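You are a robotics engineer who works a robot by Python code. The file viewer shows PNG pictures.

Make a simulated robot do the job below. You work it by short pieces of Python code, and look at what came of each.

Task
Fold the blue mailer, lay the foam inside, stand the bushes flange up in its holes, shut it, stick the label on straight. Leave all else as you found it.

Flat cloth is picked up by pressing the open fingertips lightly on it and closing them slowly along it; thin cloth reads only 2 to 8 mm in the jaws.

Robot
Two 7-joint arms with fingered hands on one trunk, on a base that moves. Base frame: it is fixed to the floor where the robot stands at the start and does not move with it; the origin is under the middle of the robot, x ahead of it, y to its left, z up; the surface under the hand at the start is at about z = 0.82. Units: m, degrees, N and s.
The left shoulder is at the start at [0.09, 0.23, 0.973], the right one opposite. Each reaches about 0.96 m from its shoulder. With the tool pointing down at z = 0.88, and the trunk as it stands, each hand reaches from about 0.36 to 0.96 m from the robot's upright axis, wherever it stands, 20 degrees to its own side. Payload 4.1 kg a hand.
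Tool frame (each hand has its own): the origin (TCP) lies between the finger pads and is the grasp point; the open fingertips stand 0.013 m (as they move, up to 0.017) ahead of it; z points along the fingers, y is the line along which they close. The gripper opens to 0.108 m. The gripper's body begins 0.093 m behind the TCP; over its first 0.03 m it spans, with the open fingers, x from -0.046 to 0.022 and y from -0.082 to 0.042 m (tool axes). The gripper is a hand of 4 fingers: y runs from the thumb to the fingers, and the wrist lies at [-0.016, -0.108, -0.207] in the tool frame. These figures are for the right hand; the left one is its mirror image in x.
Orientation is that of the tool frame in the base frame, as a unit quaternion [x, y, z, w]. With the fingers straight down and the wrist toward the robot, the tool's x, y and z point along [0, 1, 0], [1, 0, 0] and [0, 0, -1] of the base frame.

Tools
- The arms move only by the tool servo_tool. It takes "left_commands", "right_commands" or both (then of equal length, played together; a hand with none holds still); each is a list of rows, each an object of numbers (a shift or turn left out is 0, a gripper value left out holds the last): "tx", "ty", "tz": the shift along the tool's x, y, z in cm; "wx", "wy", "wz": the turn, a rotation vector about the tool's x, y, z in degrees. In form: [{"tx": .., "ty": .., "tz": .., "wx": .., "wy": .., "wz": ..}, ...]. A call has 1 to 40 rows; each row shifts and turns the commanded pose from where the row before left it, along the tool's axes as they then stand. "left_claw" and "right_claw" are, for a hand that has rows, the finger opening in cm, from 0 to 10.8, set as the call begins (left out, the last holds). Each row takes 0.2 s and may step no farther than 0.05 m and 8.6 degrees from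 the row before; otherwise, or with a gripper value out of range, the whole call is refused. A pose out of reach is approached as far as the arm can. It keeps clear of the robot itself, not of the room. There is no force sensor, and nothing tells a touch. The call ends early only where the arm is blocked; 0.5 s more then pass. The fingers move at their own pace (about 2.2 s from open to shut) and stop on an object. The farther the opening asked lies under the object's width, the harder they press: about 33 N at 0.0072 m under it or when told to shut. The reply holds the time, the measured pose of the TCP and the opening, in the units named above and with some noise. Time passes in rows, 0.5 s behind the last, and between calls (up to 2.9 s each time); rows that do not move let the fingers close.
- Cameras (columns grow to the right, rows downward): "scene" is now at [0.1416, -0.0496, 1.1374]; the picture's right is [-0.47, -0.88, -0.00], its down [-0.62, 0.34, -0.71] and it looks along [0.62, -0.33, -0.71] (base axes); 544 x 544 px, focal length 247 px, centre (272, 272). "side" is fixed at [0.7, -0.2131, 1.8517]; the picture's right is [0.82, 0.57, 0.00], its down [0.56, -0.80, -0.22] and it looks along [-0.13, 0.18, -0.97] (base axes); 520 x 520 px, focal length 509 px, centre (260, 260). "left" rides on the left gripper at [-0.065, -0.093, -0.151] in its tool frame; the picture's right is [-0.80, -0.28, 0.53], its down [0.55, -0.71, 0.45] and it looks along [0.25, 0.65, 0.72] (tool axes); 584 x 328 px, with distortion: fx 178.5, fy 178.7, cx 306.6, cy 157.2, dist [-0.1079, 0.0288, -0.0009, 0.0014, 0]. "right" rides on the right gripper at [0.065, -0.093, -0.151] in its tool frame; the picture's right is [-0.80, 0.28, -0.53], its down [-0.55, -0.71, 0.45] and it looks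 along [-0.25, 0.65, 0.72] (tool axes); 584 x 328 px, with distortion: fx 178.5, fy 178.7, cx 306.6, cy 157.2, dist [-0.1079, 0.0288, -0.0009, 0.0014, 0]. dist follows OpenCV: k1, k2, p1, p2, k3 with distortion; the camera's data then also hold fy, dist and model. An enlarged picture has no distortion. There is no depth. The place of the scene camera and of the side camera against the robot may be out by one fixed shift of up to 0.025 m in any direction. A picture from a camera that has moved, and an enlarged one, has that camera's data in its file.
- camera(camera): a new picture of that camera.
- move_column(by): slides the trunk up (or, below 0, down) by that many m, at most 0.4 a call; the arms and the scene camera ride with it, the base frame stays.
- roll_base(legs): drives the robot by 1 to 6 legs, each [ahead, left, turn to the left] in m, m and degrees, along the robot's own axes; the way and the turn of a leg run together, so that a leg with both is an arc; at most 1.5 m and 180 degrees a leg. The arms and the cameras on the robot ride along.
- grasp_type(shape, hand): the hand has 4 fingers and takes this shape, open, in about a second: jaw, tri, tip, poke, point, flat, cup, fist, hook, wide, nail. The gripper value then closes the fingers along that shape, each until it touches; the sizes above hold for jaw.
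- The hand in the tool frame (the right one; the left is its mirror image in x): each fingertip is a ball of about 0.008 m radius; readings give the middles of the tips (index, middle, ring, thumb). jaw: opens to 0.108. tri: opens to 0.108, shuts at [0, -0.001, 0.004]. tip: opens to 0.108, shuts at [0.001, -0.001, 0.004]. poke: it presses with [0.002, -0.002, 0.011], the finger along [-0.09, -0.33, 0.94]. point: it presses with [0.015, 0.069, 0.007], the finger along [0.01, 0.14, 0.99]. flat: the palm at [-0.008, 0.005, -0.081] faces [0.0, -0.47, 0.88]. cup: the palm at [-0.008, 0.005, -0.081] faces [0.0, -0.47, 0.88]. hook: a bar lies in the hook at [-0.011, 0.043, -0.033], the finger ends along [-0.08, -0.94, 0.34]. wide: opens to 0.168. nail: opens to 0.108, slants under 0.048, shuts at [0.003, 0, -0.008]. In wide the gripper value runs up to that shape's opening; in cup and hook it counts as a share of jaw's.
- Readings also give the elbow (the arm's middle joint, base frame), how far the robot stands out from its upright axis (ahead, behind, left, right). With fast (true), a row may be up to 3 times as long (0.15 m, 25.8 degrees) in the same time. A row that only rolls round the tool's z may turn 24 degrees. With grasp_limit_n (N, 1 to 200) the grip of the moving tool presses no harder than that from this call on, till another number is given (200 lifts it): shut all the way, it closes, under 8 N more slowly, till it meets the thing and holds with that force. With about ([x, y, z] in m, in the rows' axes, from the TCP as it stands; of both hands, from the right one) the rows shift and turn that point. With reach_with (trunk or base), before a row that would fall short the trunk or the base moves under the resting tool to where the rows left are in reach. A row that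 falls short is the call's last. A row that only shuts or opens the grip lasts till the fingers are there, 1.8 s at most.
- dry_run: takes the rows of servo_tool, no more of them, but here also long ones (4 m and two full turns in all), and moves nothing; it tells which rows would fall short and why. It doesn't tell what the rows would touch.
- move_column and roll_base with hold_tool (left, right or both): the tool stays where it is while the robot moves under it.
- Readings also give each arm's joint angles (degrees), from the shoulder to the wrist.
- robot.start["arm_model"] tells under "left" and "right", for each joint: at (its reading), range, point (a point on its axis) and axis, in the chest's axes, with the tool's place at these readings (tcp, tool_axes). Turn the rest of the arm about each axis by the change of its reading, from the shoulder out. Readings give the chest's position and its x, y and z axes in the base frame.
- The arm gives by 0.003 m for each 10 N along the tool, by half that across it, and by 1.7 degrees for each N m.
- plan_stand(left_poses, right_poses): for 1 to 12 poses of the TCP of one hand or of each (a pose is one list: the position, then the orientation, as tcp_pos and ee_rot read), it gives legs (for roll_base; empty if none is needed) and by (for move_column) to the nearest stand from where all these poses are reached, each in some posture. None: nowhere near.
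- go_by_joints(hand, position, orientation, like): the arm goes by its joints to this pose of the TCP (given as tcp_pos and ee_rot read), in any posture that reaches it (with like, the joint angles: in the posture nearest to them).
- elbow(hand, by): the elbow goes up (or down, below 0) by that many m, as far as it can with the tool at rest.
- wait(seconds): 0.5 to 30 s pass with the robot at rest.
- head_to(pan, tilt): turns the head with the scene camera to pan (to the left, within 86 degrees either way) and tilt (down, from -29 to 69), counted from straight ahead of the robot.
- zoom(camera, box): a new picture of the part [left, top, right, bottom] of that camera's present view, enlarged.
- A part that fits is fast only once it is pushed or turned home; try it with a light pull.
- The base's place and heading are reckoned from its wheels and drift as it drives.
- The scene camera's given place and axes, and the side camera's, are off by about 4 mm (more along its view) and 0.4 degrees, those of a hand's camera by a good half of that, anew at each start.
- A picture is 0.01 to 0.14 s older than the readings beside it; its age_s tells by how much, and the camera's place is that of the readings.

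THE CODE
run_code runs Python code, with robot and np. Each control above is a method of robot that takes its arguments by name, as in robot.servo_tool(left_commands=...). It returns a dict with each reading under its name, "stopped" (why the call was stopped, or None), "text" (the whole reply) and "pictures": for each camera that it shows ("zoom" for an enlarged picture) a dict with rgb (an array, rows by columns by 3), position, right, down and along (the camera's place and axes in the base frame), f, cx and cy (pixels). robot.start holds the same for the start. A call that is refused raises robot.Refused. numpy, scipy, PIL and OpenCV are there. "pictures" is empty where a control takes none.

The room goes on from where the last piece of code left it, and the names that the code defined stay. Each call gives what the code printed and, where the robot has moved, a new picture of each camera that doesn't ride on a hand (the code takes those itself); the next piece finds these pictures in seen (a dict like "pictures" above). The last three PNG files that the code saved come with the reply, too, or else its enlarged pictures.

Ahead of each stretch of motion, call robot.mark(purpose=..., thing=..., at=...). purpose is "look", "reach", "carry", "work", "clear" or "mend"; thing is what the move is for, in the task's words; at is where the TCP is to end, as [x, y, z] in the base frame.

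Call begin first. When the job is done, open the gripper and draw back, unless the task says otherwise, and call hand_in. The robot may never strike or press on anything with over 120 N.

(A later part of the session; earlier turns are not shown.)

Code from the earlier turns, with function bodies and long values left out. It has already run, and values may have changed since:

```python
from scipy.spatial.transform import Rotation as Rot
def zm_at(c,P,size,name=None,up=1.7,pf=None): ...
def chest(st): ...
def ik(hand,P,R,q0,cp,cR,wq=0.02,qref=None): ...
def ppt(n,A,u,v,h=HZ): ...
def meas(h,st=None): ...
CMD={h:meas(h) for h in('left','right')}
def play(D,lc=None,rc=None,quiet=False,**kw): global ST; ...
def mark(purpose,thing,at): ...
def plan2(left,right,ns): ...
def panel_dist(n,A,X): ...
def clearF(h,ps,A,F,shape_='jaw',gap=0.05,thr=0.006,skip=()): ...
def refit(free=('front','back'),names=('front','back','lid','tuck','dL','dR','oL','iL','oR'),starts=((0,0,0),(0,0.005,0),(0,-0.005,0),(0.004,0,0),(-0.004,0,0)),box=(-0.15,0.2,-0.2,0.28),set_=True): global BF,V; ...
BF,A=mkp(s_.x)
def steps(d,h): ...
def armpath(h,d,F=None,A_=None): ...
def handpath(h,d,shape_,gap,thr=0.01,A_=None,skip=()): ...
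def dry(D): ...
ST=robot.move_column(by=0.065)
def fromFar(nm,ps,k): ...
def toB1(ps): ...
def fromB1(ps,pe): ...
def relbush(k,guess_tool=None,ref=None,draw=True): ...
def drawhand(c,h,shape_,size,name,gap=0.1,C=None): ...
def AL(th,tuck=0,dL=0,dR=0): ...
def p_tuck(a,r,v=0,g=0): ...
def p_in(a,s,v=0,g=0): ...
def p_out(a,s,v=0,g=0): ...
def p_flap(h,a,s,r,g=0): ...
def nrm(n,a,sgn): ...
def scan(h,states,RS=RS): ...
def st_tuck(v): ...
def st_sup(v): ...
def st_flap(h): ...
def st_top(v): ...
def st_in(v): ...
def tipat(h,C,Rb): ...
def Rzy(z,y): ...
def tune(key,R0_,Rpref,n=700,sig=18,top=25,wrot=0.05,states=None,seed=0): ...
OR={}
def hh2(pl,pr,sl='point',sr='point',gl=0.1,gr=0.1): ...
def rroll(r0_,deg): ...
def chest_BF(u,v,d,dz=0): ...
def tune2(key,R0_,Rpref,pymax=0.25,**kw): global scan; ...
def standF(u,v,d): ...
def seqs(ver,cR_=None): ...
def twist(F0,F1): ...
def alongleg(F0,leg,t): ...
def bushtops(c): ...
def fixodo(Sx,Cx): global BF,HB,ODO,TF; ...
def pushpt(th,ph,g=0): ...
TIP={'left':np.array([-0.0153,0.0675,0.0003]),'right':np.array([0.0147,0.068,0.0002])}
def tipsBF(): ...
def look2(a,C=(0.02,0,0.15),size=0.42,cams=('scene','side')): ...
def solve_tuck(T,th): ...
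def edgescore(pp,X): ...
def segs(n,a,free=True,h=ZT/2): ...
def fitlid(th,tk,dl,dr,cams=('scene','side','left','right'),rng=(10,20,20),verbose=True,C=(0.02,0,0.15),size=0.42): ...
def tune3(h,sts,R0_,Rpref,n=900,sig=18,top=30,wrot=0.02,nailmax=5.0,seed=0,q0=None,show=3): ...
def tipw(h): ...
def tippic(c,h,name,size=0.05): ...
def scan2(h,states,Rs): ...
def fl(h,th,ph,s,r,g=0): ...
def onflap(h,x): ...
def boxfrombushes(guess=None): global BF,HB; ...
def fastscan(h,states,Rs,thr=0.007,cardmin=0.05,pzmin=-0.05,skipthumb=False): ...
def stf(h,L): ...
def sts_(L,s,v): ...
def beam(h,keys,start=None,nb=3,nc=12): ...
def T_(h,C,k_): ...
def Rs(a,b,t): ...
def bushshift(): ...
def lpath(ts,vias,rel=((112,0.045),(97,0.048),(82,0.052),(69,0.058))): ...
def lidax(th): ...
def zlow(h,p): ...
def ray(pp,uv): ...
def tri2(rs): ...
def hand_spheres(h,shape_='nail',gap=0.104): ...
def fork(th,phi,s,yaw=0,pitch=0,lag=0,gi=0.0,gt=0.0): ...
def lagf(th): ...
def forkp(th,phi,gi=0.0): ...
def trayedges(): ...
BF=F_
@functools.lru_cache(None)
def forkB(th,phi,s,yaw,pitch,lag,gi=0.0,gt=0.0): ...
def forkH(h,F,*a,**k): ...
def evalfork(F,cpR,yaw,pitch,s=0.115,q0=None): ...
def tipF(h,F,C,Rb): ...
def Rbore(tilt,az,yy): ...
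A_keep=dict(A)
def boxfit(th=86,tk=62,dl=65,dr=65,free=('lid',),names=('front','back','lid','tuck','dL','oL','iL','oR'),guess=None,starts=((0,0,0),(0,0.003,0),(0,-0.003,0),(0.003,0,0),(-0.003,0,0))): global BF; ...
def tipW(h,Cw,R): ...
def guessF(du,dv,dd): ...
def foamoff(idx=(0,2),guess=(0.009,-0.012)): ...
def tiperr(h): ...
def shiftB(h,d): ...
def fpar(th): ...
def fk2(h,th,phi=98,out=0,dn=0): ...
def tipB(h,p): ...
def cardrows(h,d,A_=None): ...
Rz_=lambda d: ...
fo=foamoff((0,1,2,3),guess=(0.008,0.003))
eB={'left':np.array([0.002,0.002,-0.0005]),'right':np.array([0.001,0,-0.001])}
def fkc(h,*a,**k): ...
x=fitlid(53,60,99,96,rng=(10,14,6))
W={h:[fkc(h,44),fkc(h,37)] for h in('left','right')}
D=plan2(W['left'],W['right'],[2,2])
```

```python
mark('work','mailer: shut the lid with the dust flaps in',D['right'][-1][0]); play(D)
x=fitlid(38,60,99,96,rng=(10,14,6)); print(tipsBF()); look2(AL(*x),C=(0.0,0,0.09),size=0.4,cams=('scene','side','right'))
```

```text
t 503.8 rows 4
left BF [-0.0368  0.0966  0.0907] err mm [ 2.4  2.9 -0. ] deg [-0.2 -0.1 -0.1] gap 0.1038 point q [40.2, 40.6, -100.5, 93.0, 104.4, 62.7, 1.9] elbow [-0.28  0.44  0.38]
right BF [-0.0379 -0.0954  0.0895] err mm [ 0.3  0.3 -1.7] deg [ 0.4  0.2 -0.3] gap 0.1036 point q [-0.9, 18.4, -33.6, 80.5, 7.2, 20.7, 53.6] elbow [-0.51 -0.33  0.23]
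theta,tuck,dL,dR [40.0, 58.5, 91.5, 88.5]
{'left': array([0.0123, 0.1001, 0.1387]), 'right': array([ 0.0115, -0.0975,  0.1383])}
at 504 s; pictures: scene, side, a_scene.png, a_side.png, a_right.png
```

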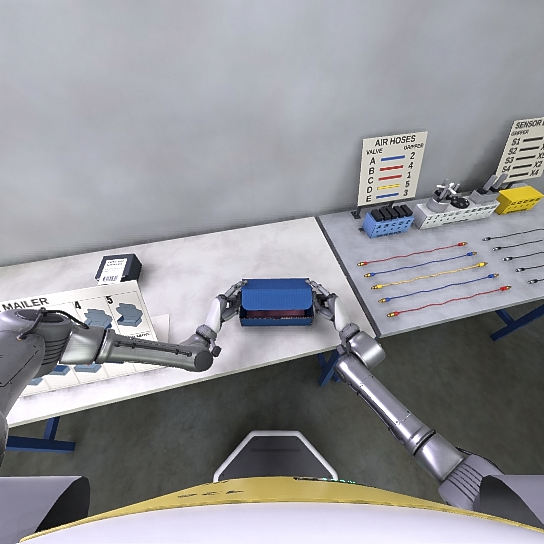

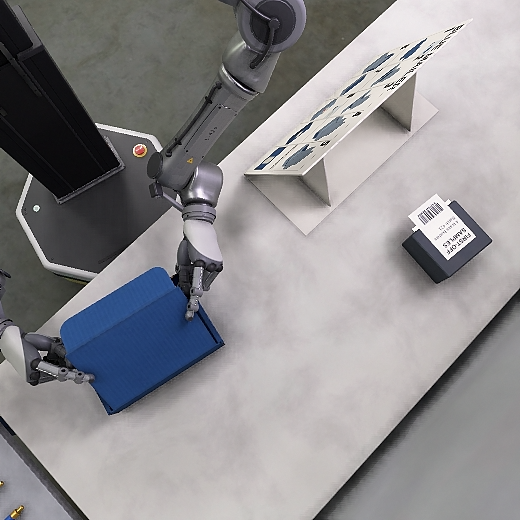

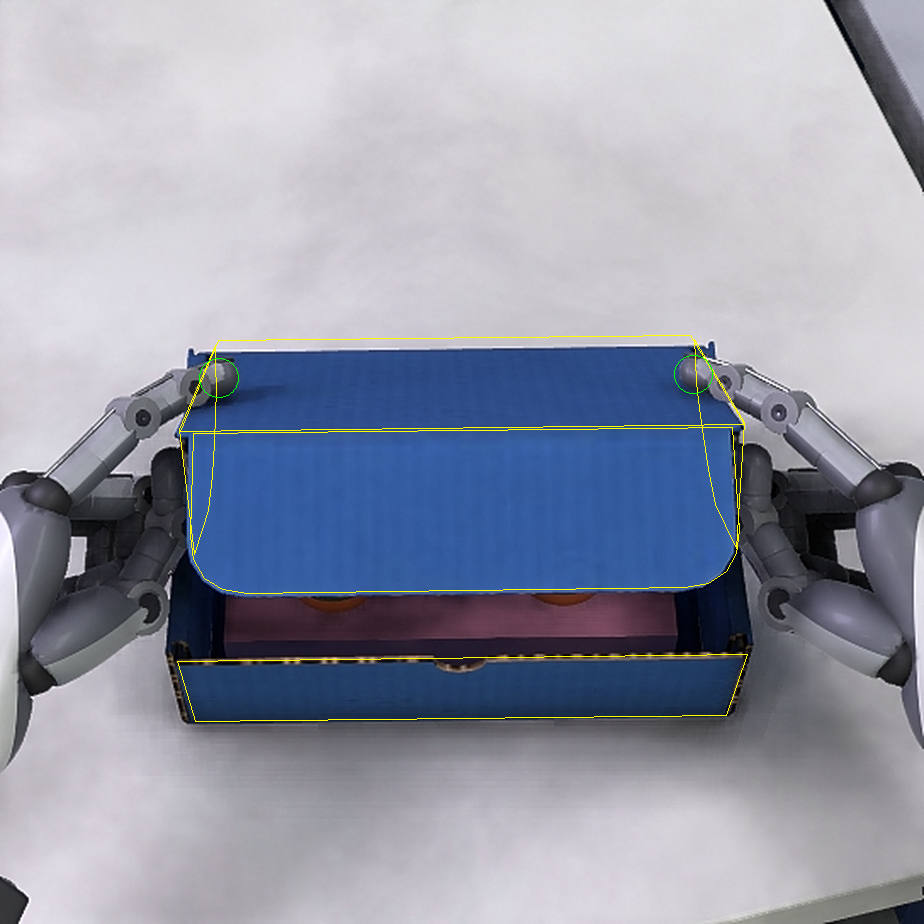

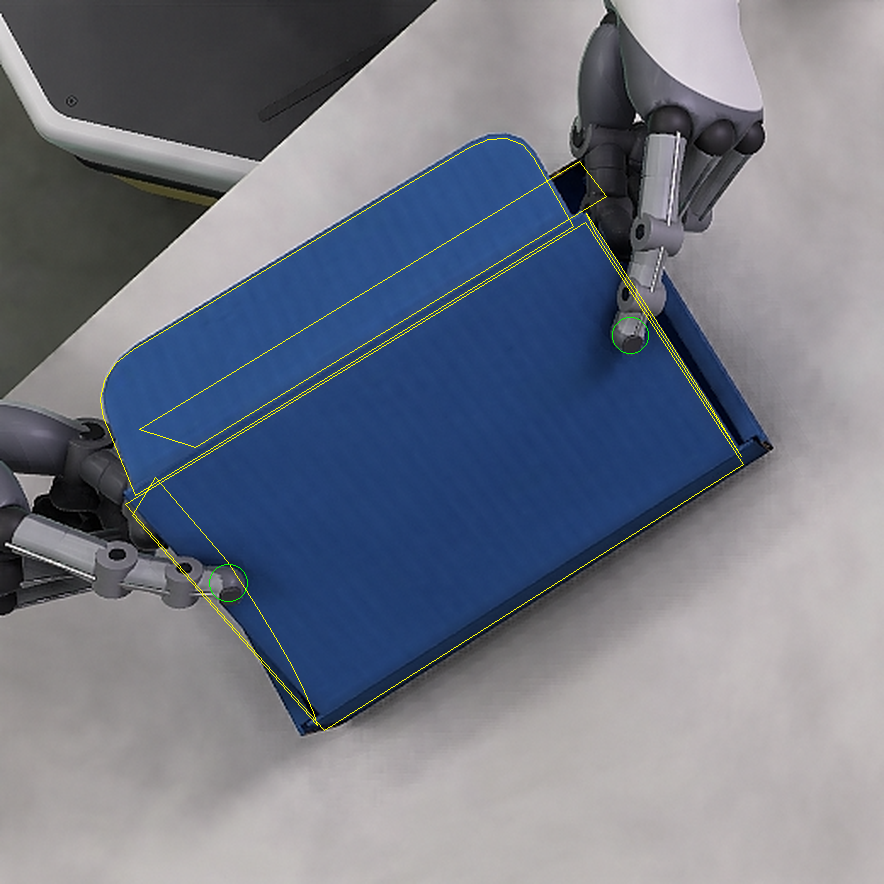

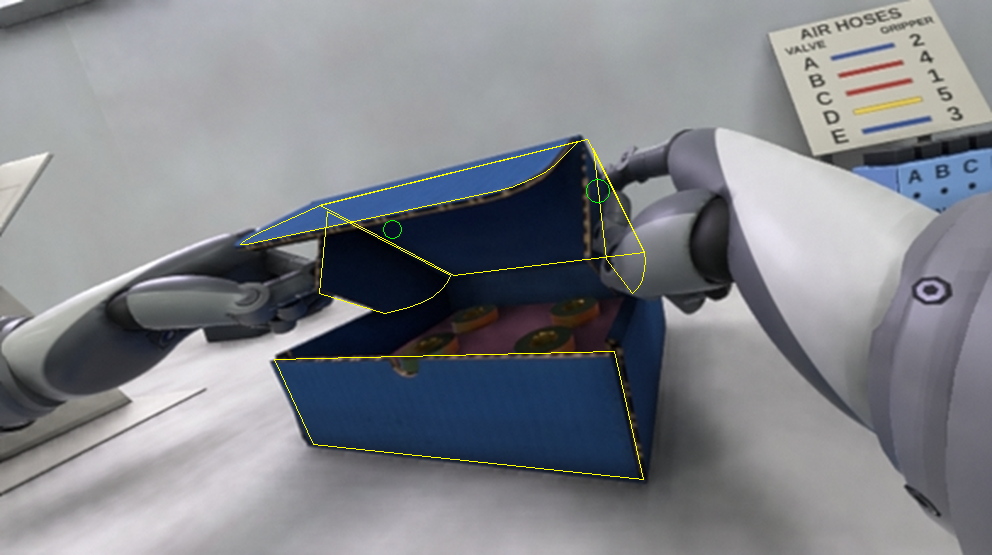

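```python
A_keep2=dict(A)
A.update(lid=180-40-A['back'],tuck=59,dL=100,dR=96)
F_,a_=refit(free=('back','lid','tuck'),names=('front','back','lid','tuck','oL','oR'),starts=((0,0,0),(0.002,0,0),(-0.002,0,0)),set_=False); A.clear(); A.update(A_keep)
print(a_['back'],180-a_['lid']-a_['back'],a_['tuck'],BF.l(F_.o))
Rc=BF.R.T@CMD['right'][1]; print(Rc[:,2].round(2),Rc[:,1].round(2)); print(OR['rtop'][:,2].round(2),OR['rtop'][:,1].round(2))
res=[]; rng=np.random.default_rng(0); cpR=chest(ST); q0=np.array(ST['right_joint angles'])
for i in range(1500):
    rv=rng.normal(size=3); rv*=np.radians(rng.uniform(20,70))/np.linalg.norm(rv); Rb=Rot.from_rotvec(rv).as_matrix()@Rc; cm=30
    for th,tk in ((31,59),(20,108),(0,90)):
        a=AL(th,tk,90,90); c=[x for x in clearF('right',T_('right',p_out(a,0.125,-0.03),Rb),a,BF,'point',0.1,0.03) if x[0] not in('tipball','index')]; cm=min([cm]+[x[2] for x in c])
        if cm<8: break
    if cm>=8: res.append((round(np.degrees(np.linalg.norm(rv))),cm,Rb))
res.sort(key=lambda x:x[0])
for r in res[:12]:
    q,e1,e2=ik('right',*T_('right',p_out(AL(20),0.125,-0.03),r[2]),q0,*cpR); print(r[:2],r[2][:,2].round(2),r[2][:,1].round(2),q.round(0),round(e1,1))
```

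```text
pose [ 0.493  -0.2756] -22.44 vs BF [-0.0002  0.0007] mad 0.32 {'back': ((86.5), 0), 'lid': ((50.6), 163), 'tuck': ((51.7), 37)} [(479, [-0.2, 0.7]), (479, [-0.2, 0.7]), (296, [-0.2, 0.8])]
86.54664142839712 42.81598227628197 51.68252230836157 [-0.0002  0.0007  0.    ]
[ 0.46  0.79 -0.41] [ 0.81 -0.17  0.56]
[-0.35  0.3  -0.89] [ 0.91  0.34 -0.24]
(44, 9) [ 0.32  0.49 -0.81] [ 0.89 -0.45  0.08] [-15. -13. -28. 105. -28. -44.  60.] 0.0
(44, 8) [ 0.21  0.31 -0.93] [ 0.98 -0.01  0.21] [ -5.  10. -39. 109. -16. -50.  50.] 0.0
(45, 8) [ 0.1   0.36 -0.93] [0.98 0.14 0.16] [  3.  23. -45. 112.  -1. -50.  52.] 0.0
(45, 8) [ 0.21  0.59 -0.78] [ 0.92 -0.38 -0.05] [-10.  -2. -32. 110. -14. -54.  65.] 0.0
(45, 9) [ 0.27  0.35 -0.9 ] [ 0.94 -0.28  0.17] [-12.  -7. -32. 105. -29. -49.  53.] 0.0
(45, 8) [ 0.07  0.39 -0.92] [0.99 0.08 0.11] [  3.  21. -43. 112.  -1. -53.  55.] 0.0
(46, 9) [ 0.35  0.5  -0.79] [ 0.86 -0.51  0.05] [-17. -18. -26. 103. -32. -42.  61.] 0.0
(47, 10) [ 0.28  0.45 -0.85] [ 0.89 -0.45  0.05] [-14. -13. -29. 105. -30. -50.  59.] 0.0
(47, 8) [ 0.28  0.21 -0.94] [ 0.96 -0.08  0.27] [-10.  -1. -35. 105. -29. -48.  46.] 0.0
(49, 13) [ 0.06  0.39 -0.92] [ 0.99 -0.15 -0.  ] [ -1.   9. -38. 112.  -9. -66.  57.] 0.0
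(49, 11) [ 0.26  0.34 -0.9 ] [ 0.92 -0.38  0.12] [-13. -13. -30. 104. -34. -52.  55.] 0.0
(49, 8) [ 0.34  0.22 -0.91] [ 0.9  -0.36  0.25] [-17. -18. -27.  99. -47. -41.  54.] 0.0
at 504 s; pictures: 3271_zoom.png, 3272_zoom.png, 3273_zoom.png
```

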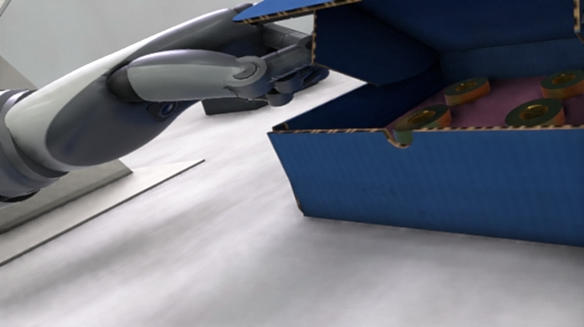

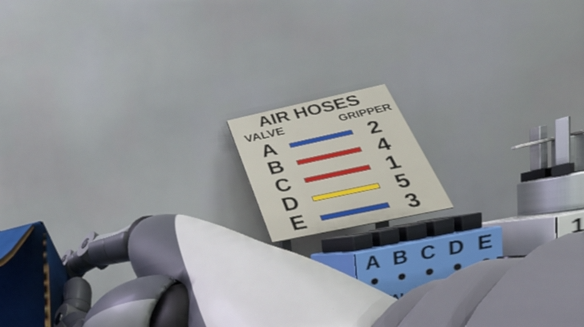

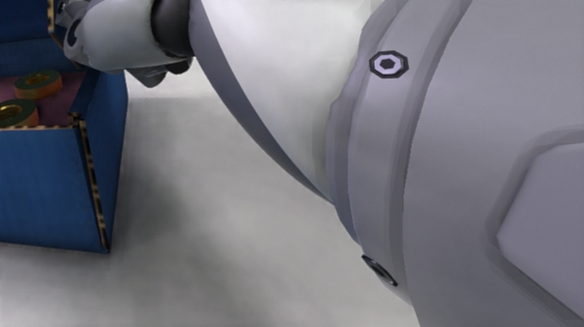

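```python
Ry_=lambda d:Rot.from_euler('y',d,degrees=True).as_matrix()
def touchlid(h,th,s,v,Rb,g=0.0,tk=56):
    es,en,H=lidax(th); a=AL(th,tk,90,90); S=hand_spheres(h,'point',0.1); I=np.vstack([S['tipball'],S['index']]); n=0.03
    while n>0.004:
        C=H+es*s+en*n+[0,v,0]; X=C+(I[:,:3]-TIP[h])@Rb.T
        if (panel_dist('lid',a,X)-I[:,3]).min()<=g: break
        n-=0.00025
    return T_(h,C,Rb)
RcL=BF.R.T@CMD['left'][1]
def comp(h,p): return p[0]-BF.R@eB[h],p[1]
for h in('left','right'):
    es,en,H=lidax(37); c=tipB(h,CMD[h])+eB[h]-H; print(h,c@es,c@en,c[1])
s1L=comp('left',touchlid('left',29.5,0.097,0.101,Ry_(3)@RcL)); s1R=comp('right',touchlid('right',29.5,0.097,-0.101,Ry_(3)@Rc))
a31=AL(32,56,90,90)
for h,p in(('left',s1L),('right',s1R)): print(h,tipB(h,p),clearF(h,p,a31,BF,'point',0.1,0.012),zlow(h,p))
RT=Rzy((0.02,0.55,-0.83),(0.98,-0.17,-0.09))
Rm1=Ry_(20)@Rc; Rm2=Rs(Ry_(42)@Rc,RT,0.3)
WR=[s1R,touchlid('right',32,0.098,-0.106,Rm1,0.002),touchlid('right',32,0.104,-0.104,Rm2,0.003),touchlid('right',32,0.118,-0.06,RT,0.003),comp('right',touchlid('right',30,0.125,-0.025,RT))]
DR=plan2(None,WR,[2,3,4,3,2])['right']; DL=plan2([s1L],None,[2])['left']; D={'left':DL+[DL[-1]]*(len(DR)-2),'right':DR}
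print(dry(D),armpath('right',DR,A_=a31),handpath('right',DR[2:],'point',0.1,0.006,a31))
```

```text
left 0.09486723394231392 0.010434007368049789 0.09814961525712239
right 0.09433777733558406 0.01069793084021028 -0.09866924984260822
left [-0.0011  0.099   0.1297] [('index', 'lid', -5), ('index', 'dL', -3), ('thumb', 'dL', -2), ('curled', 'dL', 11), ('tipball', 'lid', -5), ('tipball', 'dL', 4)] (np.float64(0.054), array([-0.23,  0.25]))
right [ 0.     -0.101   0.1304] [('index', 'lid', -4), ('index', 'dR', -2), ('thumb', 'dR', -1), ('curled', 'dR', 12), ('tipball', 'lid', -4), ('tipball', 'dR', 3)] (np.float64(0.055), array([-0.23, -0.25]))
every row is in reach {'card': 436, 'lid': 91, 'margin': (28, 4), 'err': np.float64(0.0), 'q': [8.0, 23.0, -47.0, 115.0, 3.0, -63.0, 80.0], 'steps': (np.float64(0.0193), np.float64(5.8)), 'n': 14} ([(0, [('index', 'lid', -4), ('index', 'dR', -1), ('thumb', 'dR', 1), ('tipball', 'lid', -5), ('tipball', 'dR', 2)]), (1, [('index', 'lid', 0), ('index', 'dR', 3), ('thumb', 'dR', 3), ('tipball', 'lid', -1), ('tipball', 'dR', 3)]), (2, [('index', 'lid', 3), ('thumb', 'dR', 4), ('tipball', 'lid', 2), ('tipball', 'dR', 5)]), (3, [('index', 'lid', 5), ('thumb', 'dR', 5), ('tipball', 'lid', 3)]), (4, [('thumb', 'dR', 5), ('tipball', 'lid', 4)]), (5, [('tipball', 'lid', 4)]), (6, [('thumb', 'lid', 6), ('tipball', 'lid', 3)]), (7, [('thumb', 'lid', 4), ('thumb', 'tuck', 6), ('tipball', 'lid', 5)]), (8, [('curled', 'lid', 3), ('curled', 'tuck', 5), ('tipball', 'lid', 5)]), (9, [('curled', 'lid', 6), ('curled', 'tuck', 6), ('tipball', 'lid', 3)]), (10, [('index', 'lid', 4), ('curled', 'tuck', 6), ('tipball', 'lid', 0)]), (11, [('index', 'lid', 0), ('tipball', 'lid', -4)])], 389)
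at 504 s; pictures: scene, side
```

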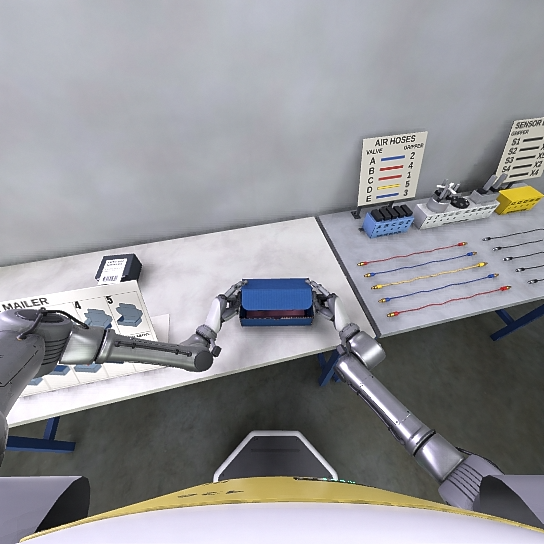

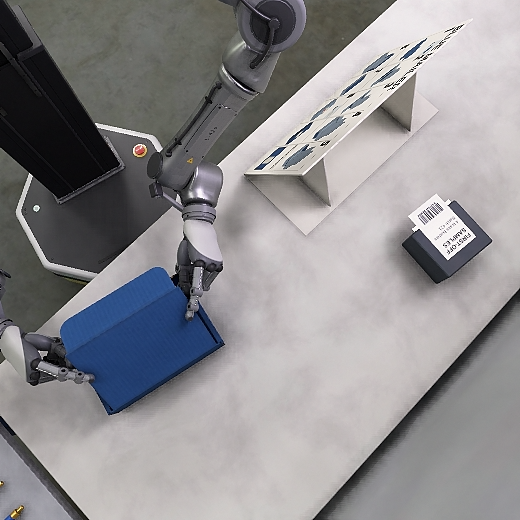

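```python
RT=Rzy((-0.08,0.44,-0.89),(0.98,-0.1,-0.14)); Rm2=Rs(Ry_(44)@Rc,RT,0.3)
WR=[s1R,touchlid('right',32,0.098,-0.107,Rm1,0.003),touchlid('right',32,0.104,-0.108,Rm2,0.007),touchlid('right',32,0.116,-0.068,RT,0.008),comp('right',touchlid('right',31,0.125,-0.025,RT))]
DR=plan2(None,WR,[2,3,4,3,3])['right']; D={'left':DL+[DL[-1]]*(len(DR)-2),'right':DR}
hp=handpath('right',DR[2:],'point',0.1,0.009,AL(33,53,90,90))[0]; print(dry(D),armpath('right',DR,A_=a31),[(i,[c for c in cc if c[0] not in('index','tipball')]) for i,cc in hp])
assert steps(DR,'right')[1]<8.6
mark('work','mailer lid: hold it down for the tuck flap',DR[-1][0]); play(D)
x=fitlid(32,55,90,90,rng=(8,14,2)); print(tipsBF()); look2(AL(*x),C=(0.0,0,0.09),size=0.4,cams=('scene','side','left'))
```

```text
every row is in reach {'card': 432, 'lid': 91, 'margin': (27, 4), 'err': np.float64(0.0), 'q': [16.0, 27.0, -51.0, 117.0, 10.0, -71.0, 80.0], 'steps': (np.float64(0.0164), np.float64(6.5)), 'n': 15} [(0, [('thumb', 'dR', 1)]), (1, [('thumb', 'dR', 4)]), (2, [('thumb', 'dR', 5)]), (3, [('thumb', 'lid', 8), ('thumb', 'dR', 5)]), (4, [('thumb', 'lid', 8), ('thumb', 'dR', 7)]), (5, []), (6, []), (7, []), (8, []), (9, []), (10, []), (11, []), (12, [])]
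t 507.2 rows 15
left BF [-0.05    0.0998  0.0827] err mm [ 2.6  3.2 -0.8] deg [ 0.1 -0.2 -0.1] gap 0.0001 point q [40.5, 41.4, -101.9, 94.8, 106.5, 62.0, 2.0] elbow [-0.29  0.45  0.38]
right BF [-0.0909 -0.0301  0.1479] err mm [ 1.   1.2 -1.8] deg [ 0.1 -0.2 -0.1] gap 0.0 point q [16.4, 27.4, -51.7, 116.9, 9.5, -71.6, 79.8] elbow [-0.4  -0.38  0.28]
theta,tuck,dL,dR [34.0, 62.5, 90.5, 87.5]
{'left': array([0.0016, 0.103 , 0.128 ]), 'right': array([-0.0204, -0.0236,  0.1448])}
at 507 s; pictures: scene, side, a_scene.png, a_side.png, a_left.png
```

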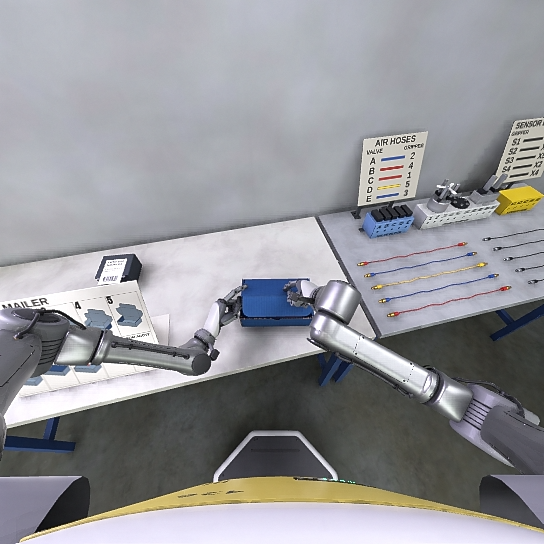

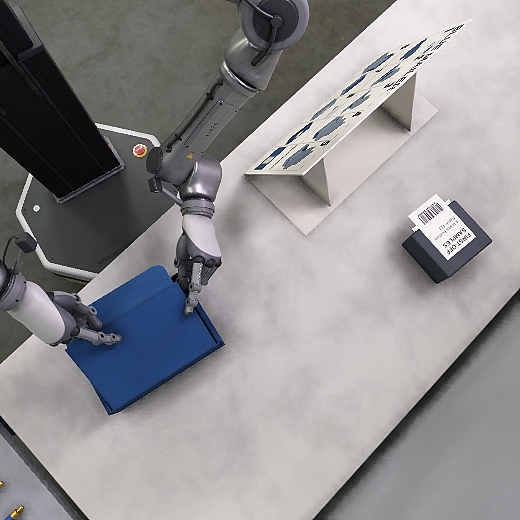

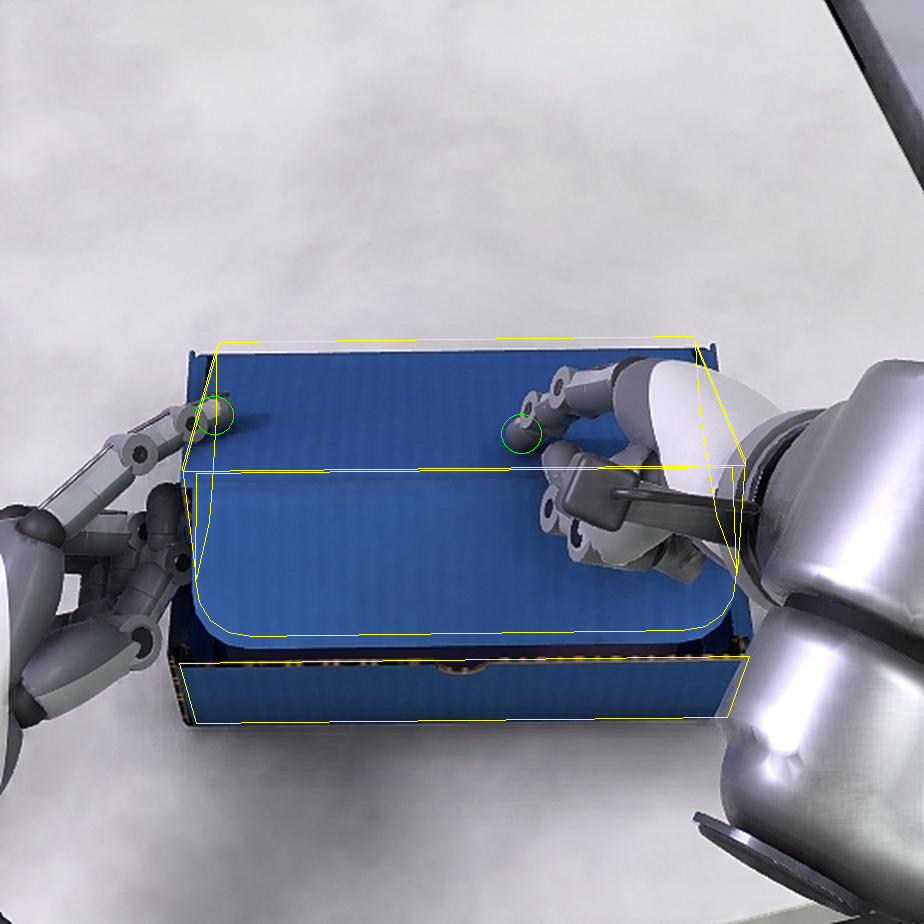

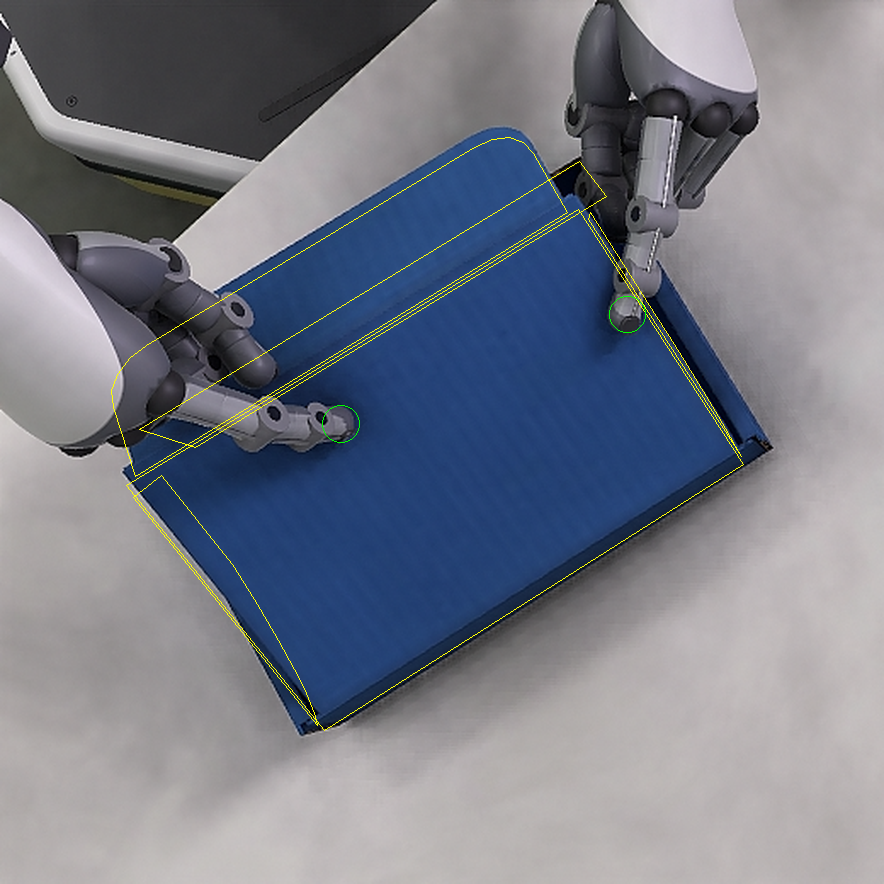

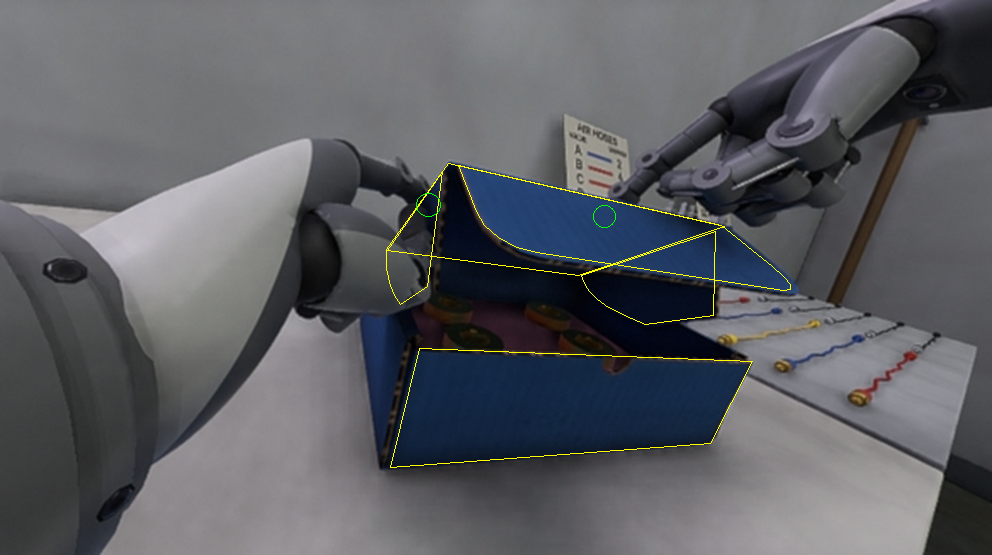

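```python
def fitlid2(th,tk,bk=91,cams=('scene','side','left','right'),rng=(5,10,4),hinge=True):
    pics=[zm_at(c,BF.w((-0.02,0,0.1)),0.36) for c in cams]
    def sc(bk,th,tk):
        a=dict(A); a.update(back=bk,lid=180-th-bk,tuck=tk,dL=90,dR=90)
        E=segs('tuck',a,h=0)+segs('lid',a,h=0); return sum(edgescore(pp,E) for pp in pics)
    best=(sc(bk,th,tk),bk,th,tk)
    for st in(1.0,0.35):
        _,b0,t0,k0=best
        for b in b0+np.arange(-rng[2],rng[2]+0.01,1.0)*st:
            for t in t0+np.arange(-rng[0],rng[0]+0.01,1.0)*st:
                for k in k0+np.arange(-rng[1],rng[1]+0.01,2.0)*st:
                    s_=sc(b,t,k)
                    if s_>best[0]: best=(s_,b,t,k)
    print('score,back,theta,tuck',np.round(best,1)); return best[1:]
import time; t0=time.time(); bk,th,tk=fitlid2(33,62); print(time.time()-t0)
A['back']=float(bk); look2(AL(th,tk,90,90),C=(0.0,0,0.09),size=0.4,cams=('scene','side','left'))
print(lidax(th),p_out(AL(th),0.125,-0.024),tipsBF())
```

```text
score,back,theta,tuck [24972.4    93.4    34.     66. ]
24.679129362106323
(array([-0.829 ,  0.    ,  0.5592]), array([ 0.5592, -0.    ,  0.829 ]), array([0.0742, 0.    , 0.0736])) [-0.025  -0.024   0.1502] {'left': array([0.0016, 0.103 , 0.128 ]), 'right': array([-0.0204, -0.0236,  0.1448])}
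at 507 s; pictures: a_scene.png, a_side.png, a_left.png
```

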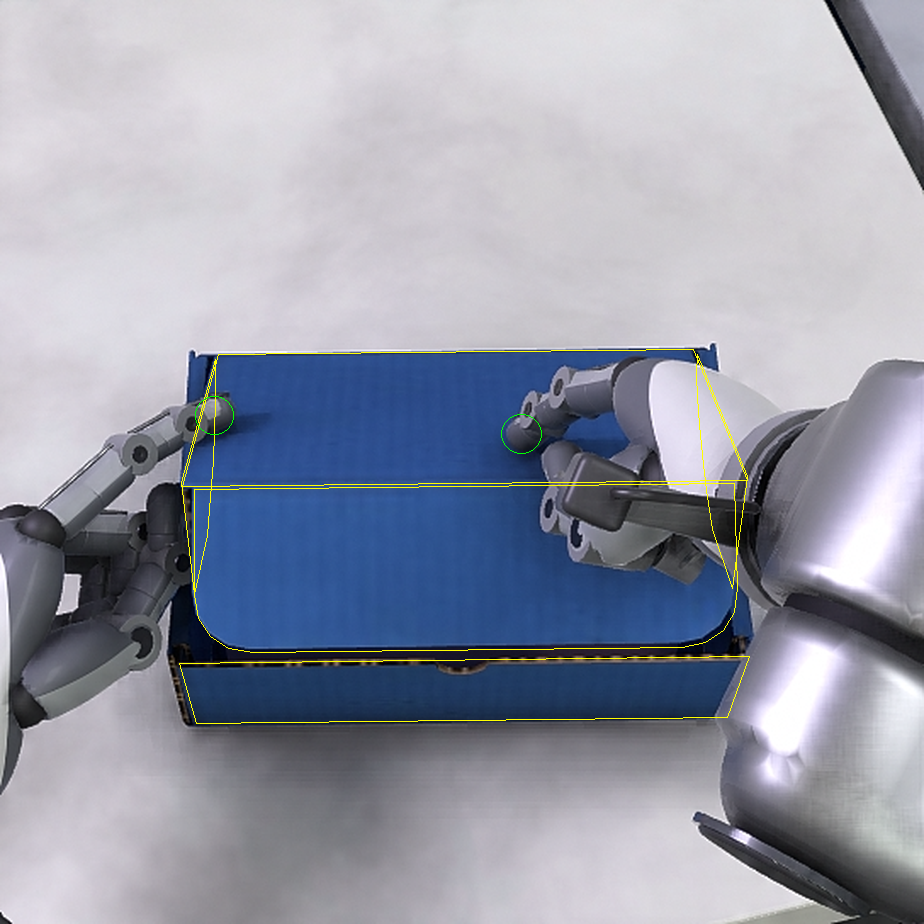

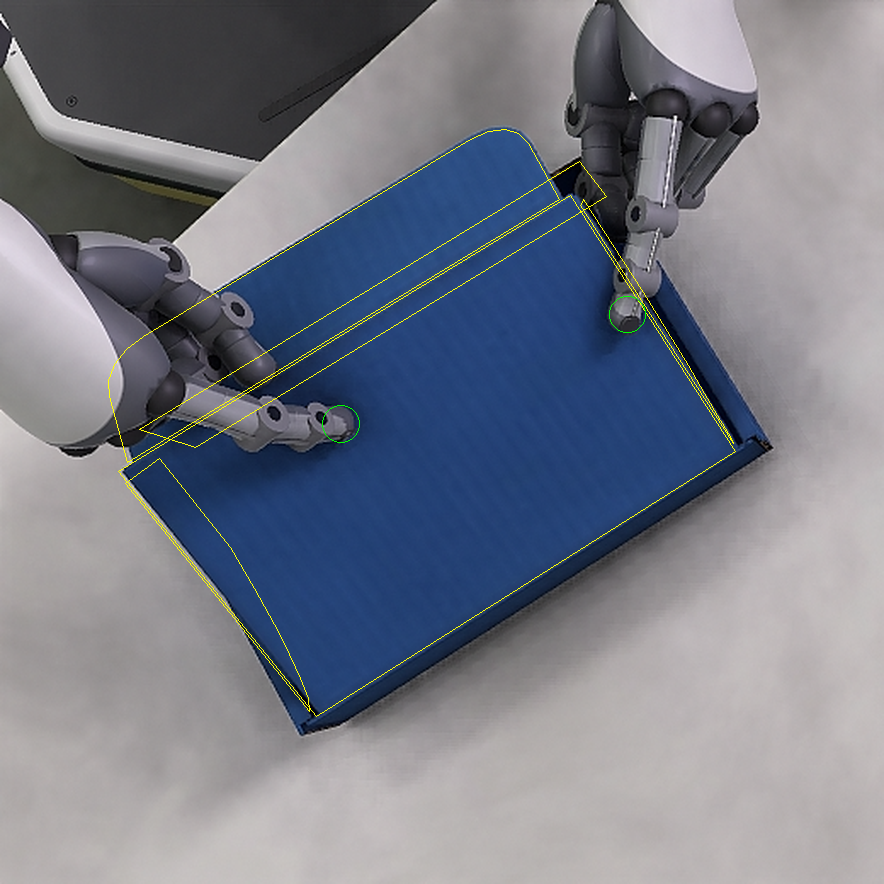

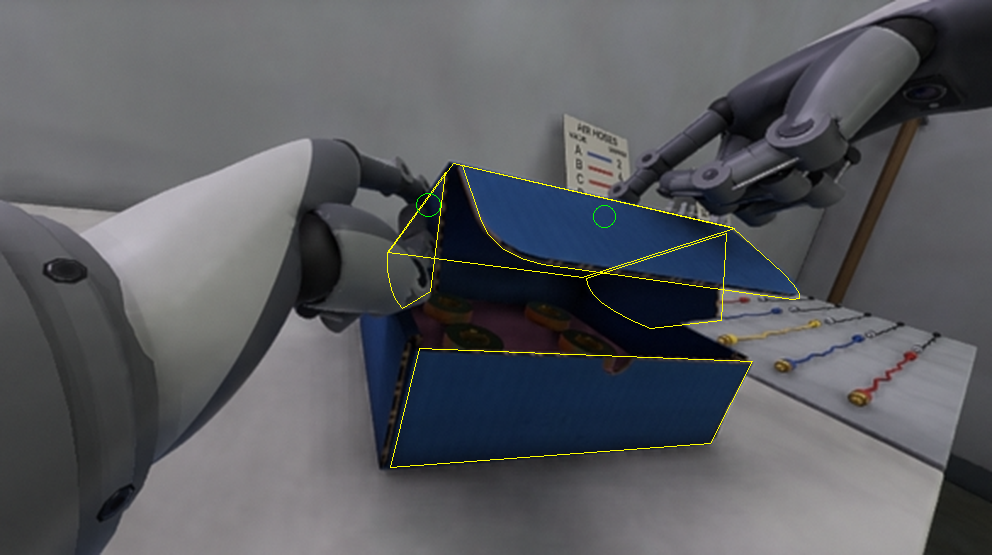

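```python
A['back']=92.5; a0=AL(33.5,64,90,90); L0=BF.R.T@CMD['left'][1]; RP=Rzy((0.3,-0.82,-0.49),(0.92,0.38,-0.08))
vP=0.03
def pushL(th,tk,r,g=0): return comp('left',T_('left',p_tuck(AL(th,tk),r,vP,g),RP))
WL=[T_('left',np.array(c),Rs(L0,RP,t)) for c,t in (((0.001,0.122,0.137),0.1),((-0.035,0.13,0.168),0.5),((-0.085,0.085,0.168),0.9))]+[pushL(33.5,64,0.05,0.003)]
DL=plan2(WL,None,[2,2,3,3])['left']; print(dry({'left':DL}),cardrows('left',DL,a0),handpath('left',DL,'point',0.1,0.008,a0),[hh2(p,CMD['right']) for p in DL],steps(DL,'left'))
seq=[(33,76,0.048),(32,88,0.045),(31,100,0.042),(29.5,113,0.04),(26,117,0.037),(22,117,0.033),(18.5,116,0.028)]
for th,tk,r in seq:
    a=AL(th,tk-4,90,90); p=pushL(th,tk,r); pr=T_('right',p_out(a,0.12,-0.024,-0.002),RT)
    print(th,tk,tipB('left',p).round(3),'tip',ppt('tuck',a,0.358,0,0).round(3),[c for c in clearF('left',p,a,BF,'point',0.1,0.012) if c[:2] not in(('tipball','tuck'),)],hh2(p,pr),zlow('left',p)[0],[c for c in clearF('right',pr,a,BF,'point',0.1,0.01) if c[0] not in('tipball','index')])
```

```text
every row is in reach [48, 48, 72, 101, 128, 158, 160, 152, 144, 137] ([(0, [('index', 'lid', 2), ('index', 'dL', 3), ('tipball', 'lid', -1), ('tipball', 'dL', 2)]), (9, [('tipball', 'tuck', 4)])], 56) [125, 134, 140, 141, 133, 122, 108, 92, 77, 65] (np.float64(0.0348), np.float64(7.5))
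33 76 [-0.096  0.028  0.129] tip [-0.102  0.     0.116] [('index', 'tuck', 3)] 68 0.107 [('curled', 'lid', 9), ('curled', 'tuck', 8)]
32 88 [-0.089  0.028  0.12 ] tip [-0.094  0.     0.103] [('index', 'tuck', 4)] 70 0.099 [('curled', 'lid', 10), ('curled', 'tuck', 9)]
31 100 [-0.082  0.028  0.114] tip [-0.084  0.     0.093] [('index', 'tuck', 4)] 66 0.092 [('curled', 'lid', 10), ('curled', 'tuck', 10)]
29.5 113 [-0.074  0.028  0.107] tip [-0.071  0.     0.084] [('index', 'tuck', 4)] 61 0.086 []
26 117 [-0.073  0.028  0.1  ] tip [-0.067  0.     0.075] [('index', 'tuck', 4)] 58 0.079 []
22 117 [-0.075  0.028  0.094] tip [-0.067  0.     0.065] [('index', 'tuck', 4)] 57 0.073 []
18.5 116 [-0.077  0.028  0.09 ] tip [-0.067  0.     0.056] [('index', 'tuck', 4), ('tipball', 'front', 11)] 55 0.069 []
at 507 s; pictures: scene, side
```

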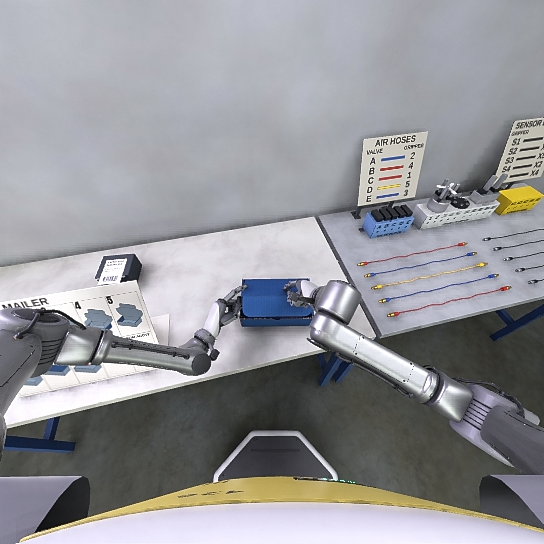

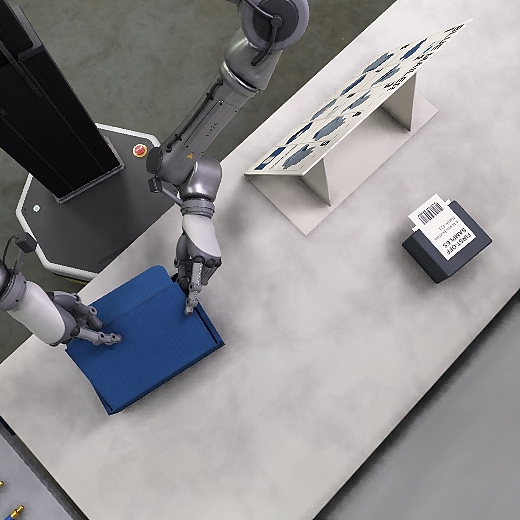

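```python
cR33=tipB('right',CMD['right']); Hh=lidax(33.5)[2]
def presR(th):
    d=cR33-Hh; return T_('right',Hh+Ry_(th-33.5)@d,RT)
print(tipB('right',presR(20)),p_out(AL(20),0.12,-0.024))
WL2=WL+[pushL(*s_) for s_ in seq[:4]]; WR2=[CMD['right']]*4+[presR(s_[0]) for s_ in seq[:4]]
D=plan2(WL2,WR2,[2,2,3,3,2,2,2,2]); print(dry(D),steps(D['left'],'left'))
mark('work','mailer: fold the tuck flap in',D['left'][-1][0]); play(D)
bk,th,tk=fitlid2(30,108,92,rng=(3,8,3)); print(tipsBF()); A['back']=float(bk); look2(AL(th,tk,90,90),C=(-0.02,0,0.09),size=0.36,cams=('scene','right','left')); print(ppt('tuck',AL(th,tk),0.358,0,0))
```

```text
[-0.037  -0.025   0.1216] [-0.0354 -0.024   0.1225]
every row is in reach (np.float64(0.0348), np.float64(7.5))
t 511.3 rows 18
left BF [-0.1376  0.0107  0.0996] err mm [2.3 1.8 0.3] deg [ 0.   0.1 -0. ] gap 0.1038 point q [42.6, 38.3, -96.0, 114.2, 148.6, 63.5, -6.3] elbow [-0.27  0.43  0.38]
right BF [-0.0968 -0.0314  0.1427] err mm [-0.1 -0.1 -0. ] deg [ 0.1 -0.1 -0.2] gap 0.0 point q [15.8, 27.6, -52.4, 116.7, 8.7, -70.6, 80.2] elbow [-0.41 -0.38  0.27]
score,back,theta,tuck [25866.     95.7    31.    112.7]
{'left': array([-0.0732,  0.0289,  0.1071]), 'right': array([-0.0282, -0.0249,  0.1398])}
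[-0.0703  0.      0.0867]
at 511 s; pictures: scene, side, a_scene.png, a_right.png, a_left.png
```

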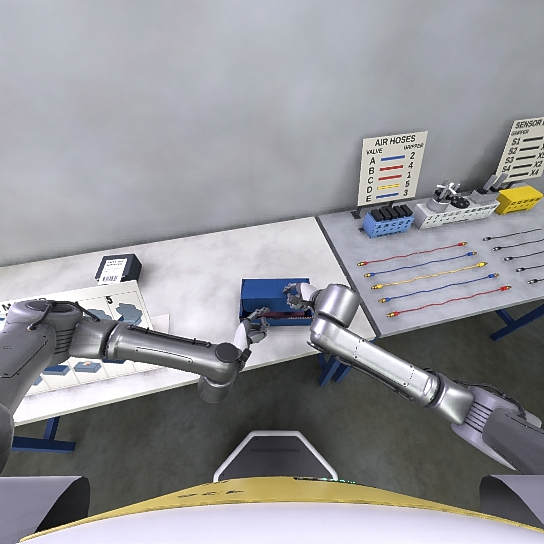

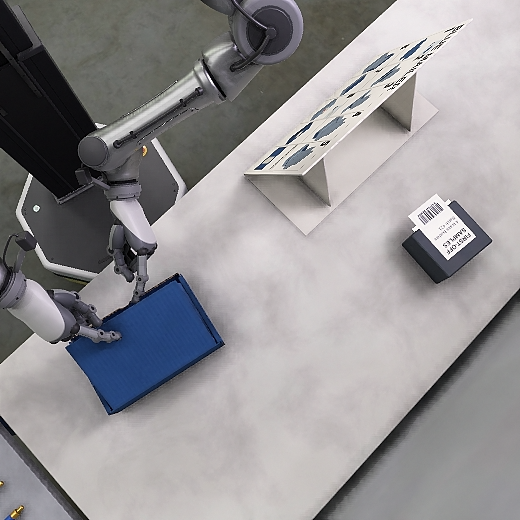

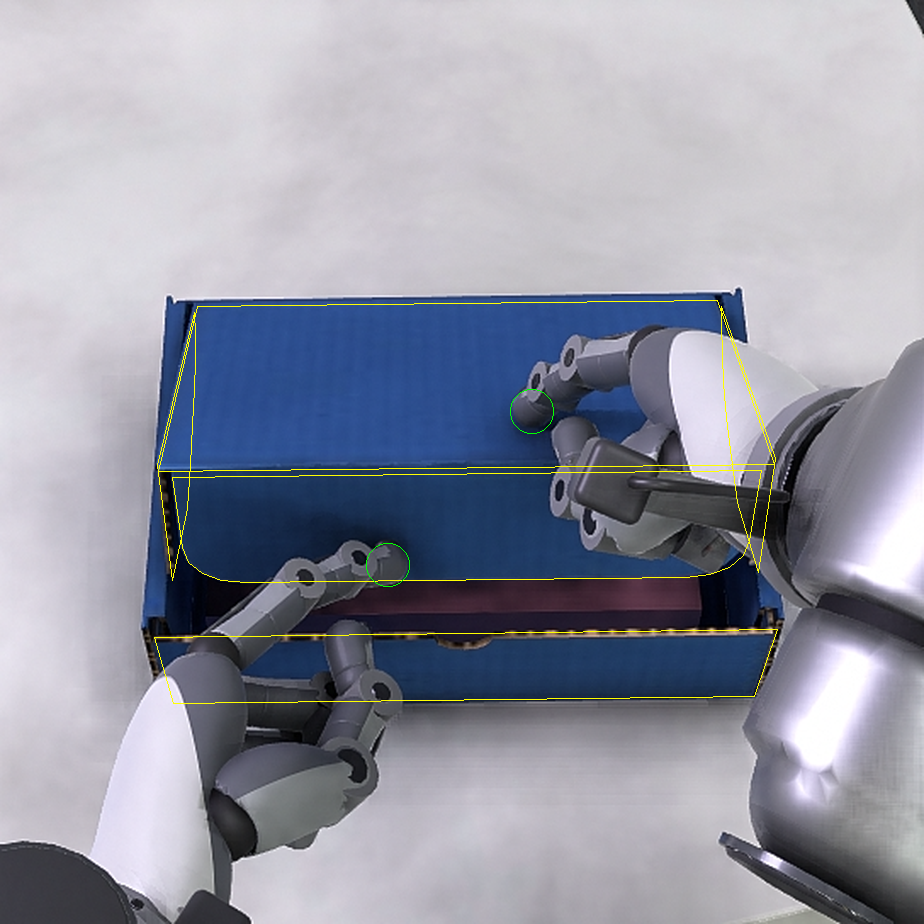

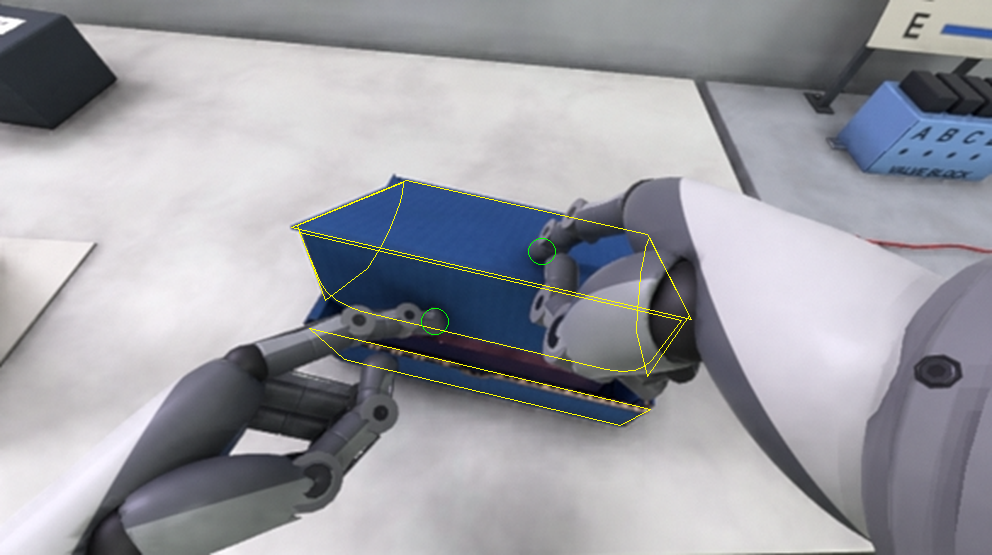

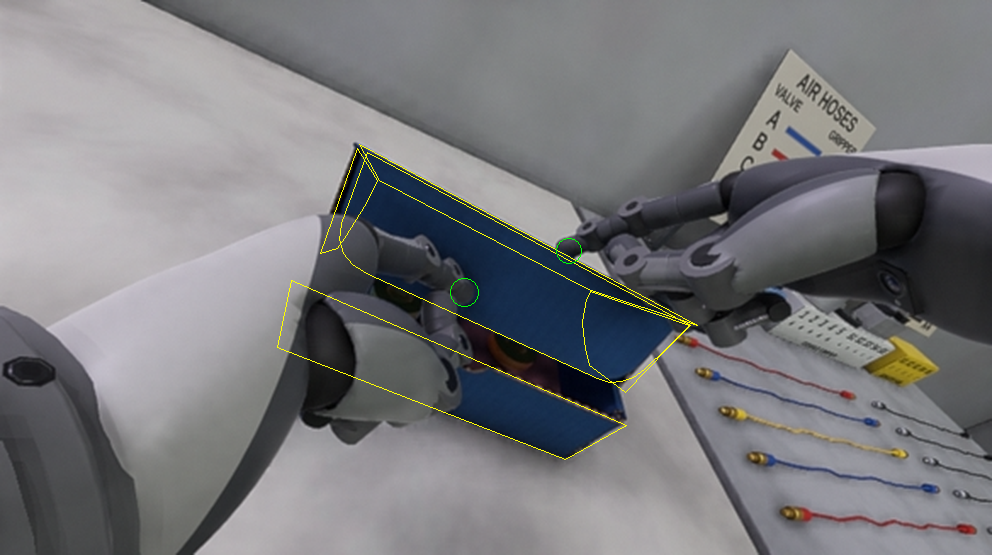

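```python
A['back']=93.0
WL2=[pushL(*s_) for s_ in ((26,116,0.037),(22,116,0.033),(18,115,0.028))]; WR2=[presR(t) for t in (26,22,17.5)]
D=plan2(WL2,WR2,[2,1,1]); print(dry(D),[tipB('left',w).round(3) for w in WL2])
mark('work','mailer: put the tuck flap in behind the front wall',D['right'][-1][0]); play(D)
bk,th,tk=fitlid2(19,112,94,rng=(3,8,3)); print(tipsBF()); A['back']=float(bk); look2(AL(th,tk,90,90),C=(-0.02,0,0.08),size=0.34,cams=('scene','right','left')); print(ppt('tuck',AL(th,tk),0.358,0,0))
```

```text
every row is in reach [array([-0.074,  0.028,  0.101]), array([-0.076,  0.028,  0.094]), array([-0.079,  0.028,  0.089])]
t 512.6 rows 4
left BF [-0.1435  0.0102  0.0808] err mm [ 1.1  1.3 -0.4] deg [ 0.1  0.1 -0.3] gap 0.1038 point q [41.5, 36.9, -97.2, 111.6, 146.8, 63.2, -4.5] elbow [-0.27  0.42  0.37]
right BF [-0.107  -0.0312  0.121 ] err mm [1.2 0.1 1. ] deg [-0.2 -0.  -0.5] gap 0.0 point q [13.4, 27.3, -53.3, 114.8, 6.0, -67.4, 80.1] elbow [-0.42 -0.38  0.27]
score,back,theta,tuck [26335.3    96.     20.3   102.6]
{'left': array([-0.077 ,  0.0311,  0.0858]), 'right': array([-0.0375, -0.024 ,  0.1201])}
[-0.082   0.      0.0613]
at 513 s; pictures: scene, side, a_scene.png, a_right.png, a_left.png
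```

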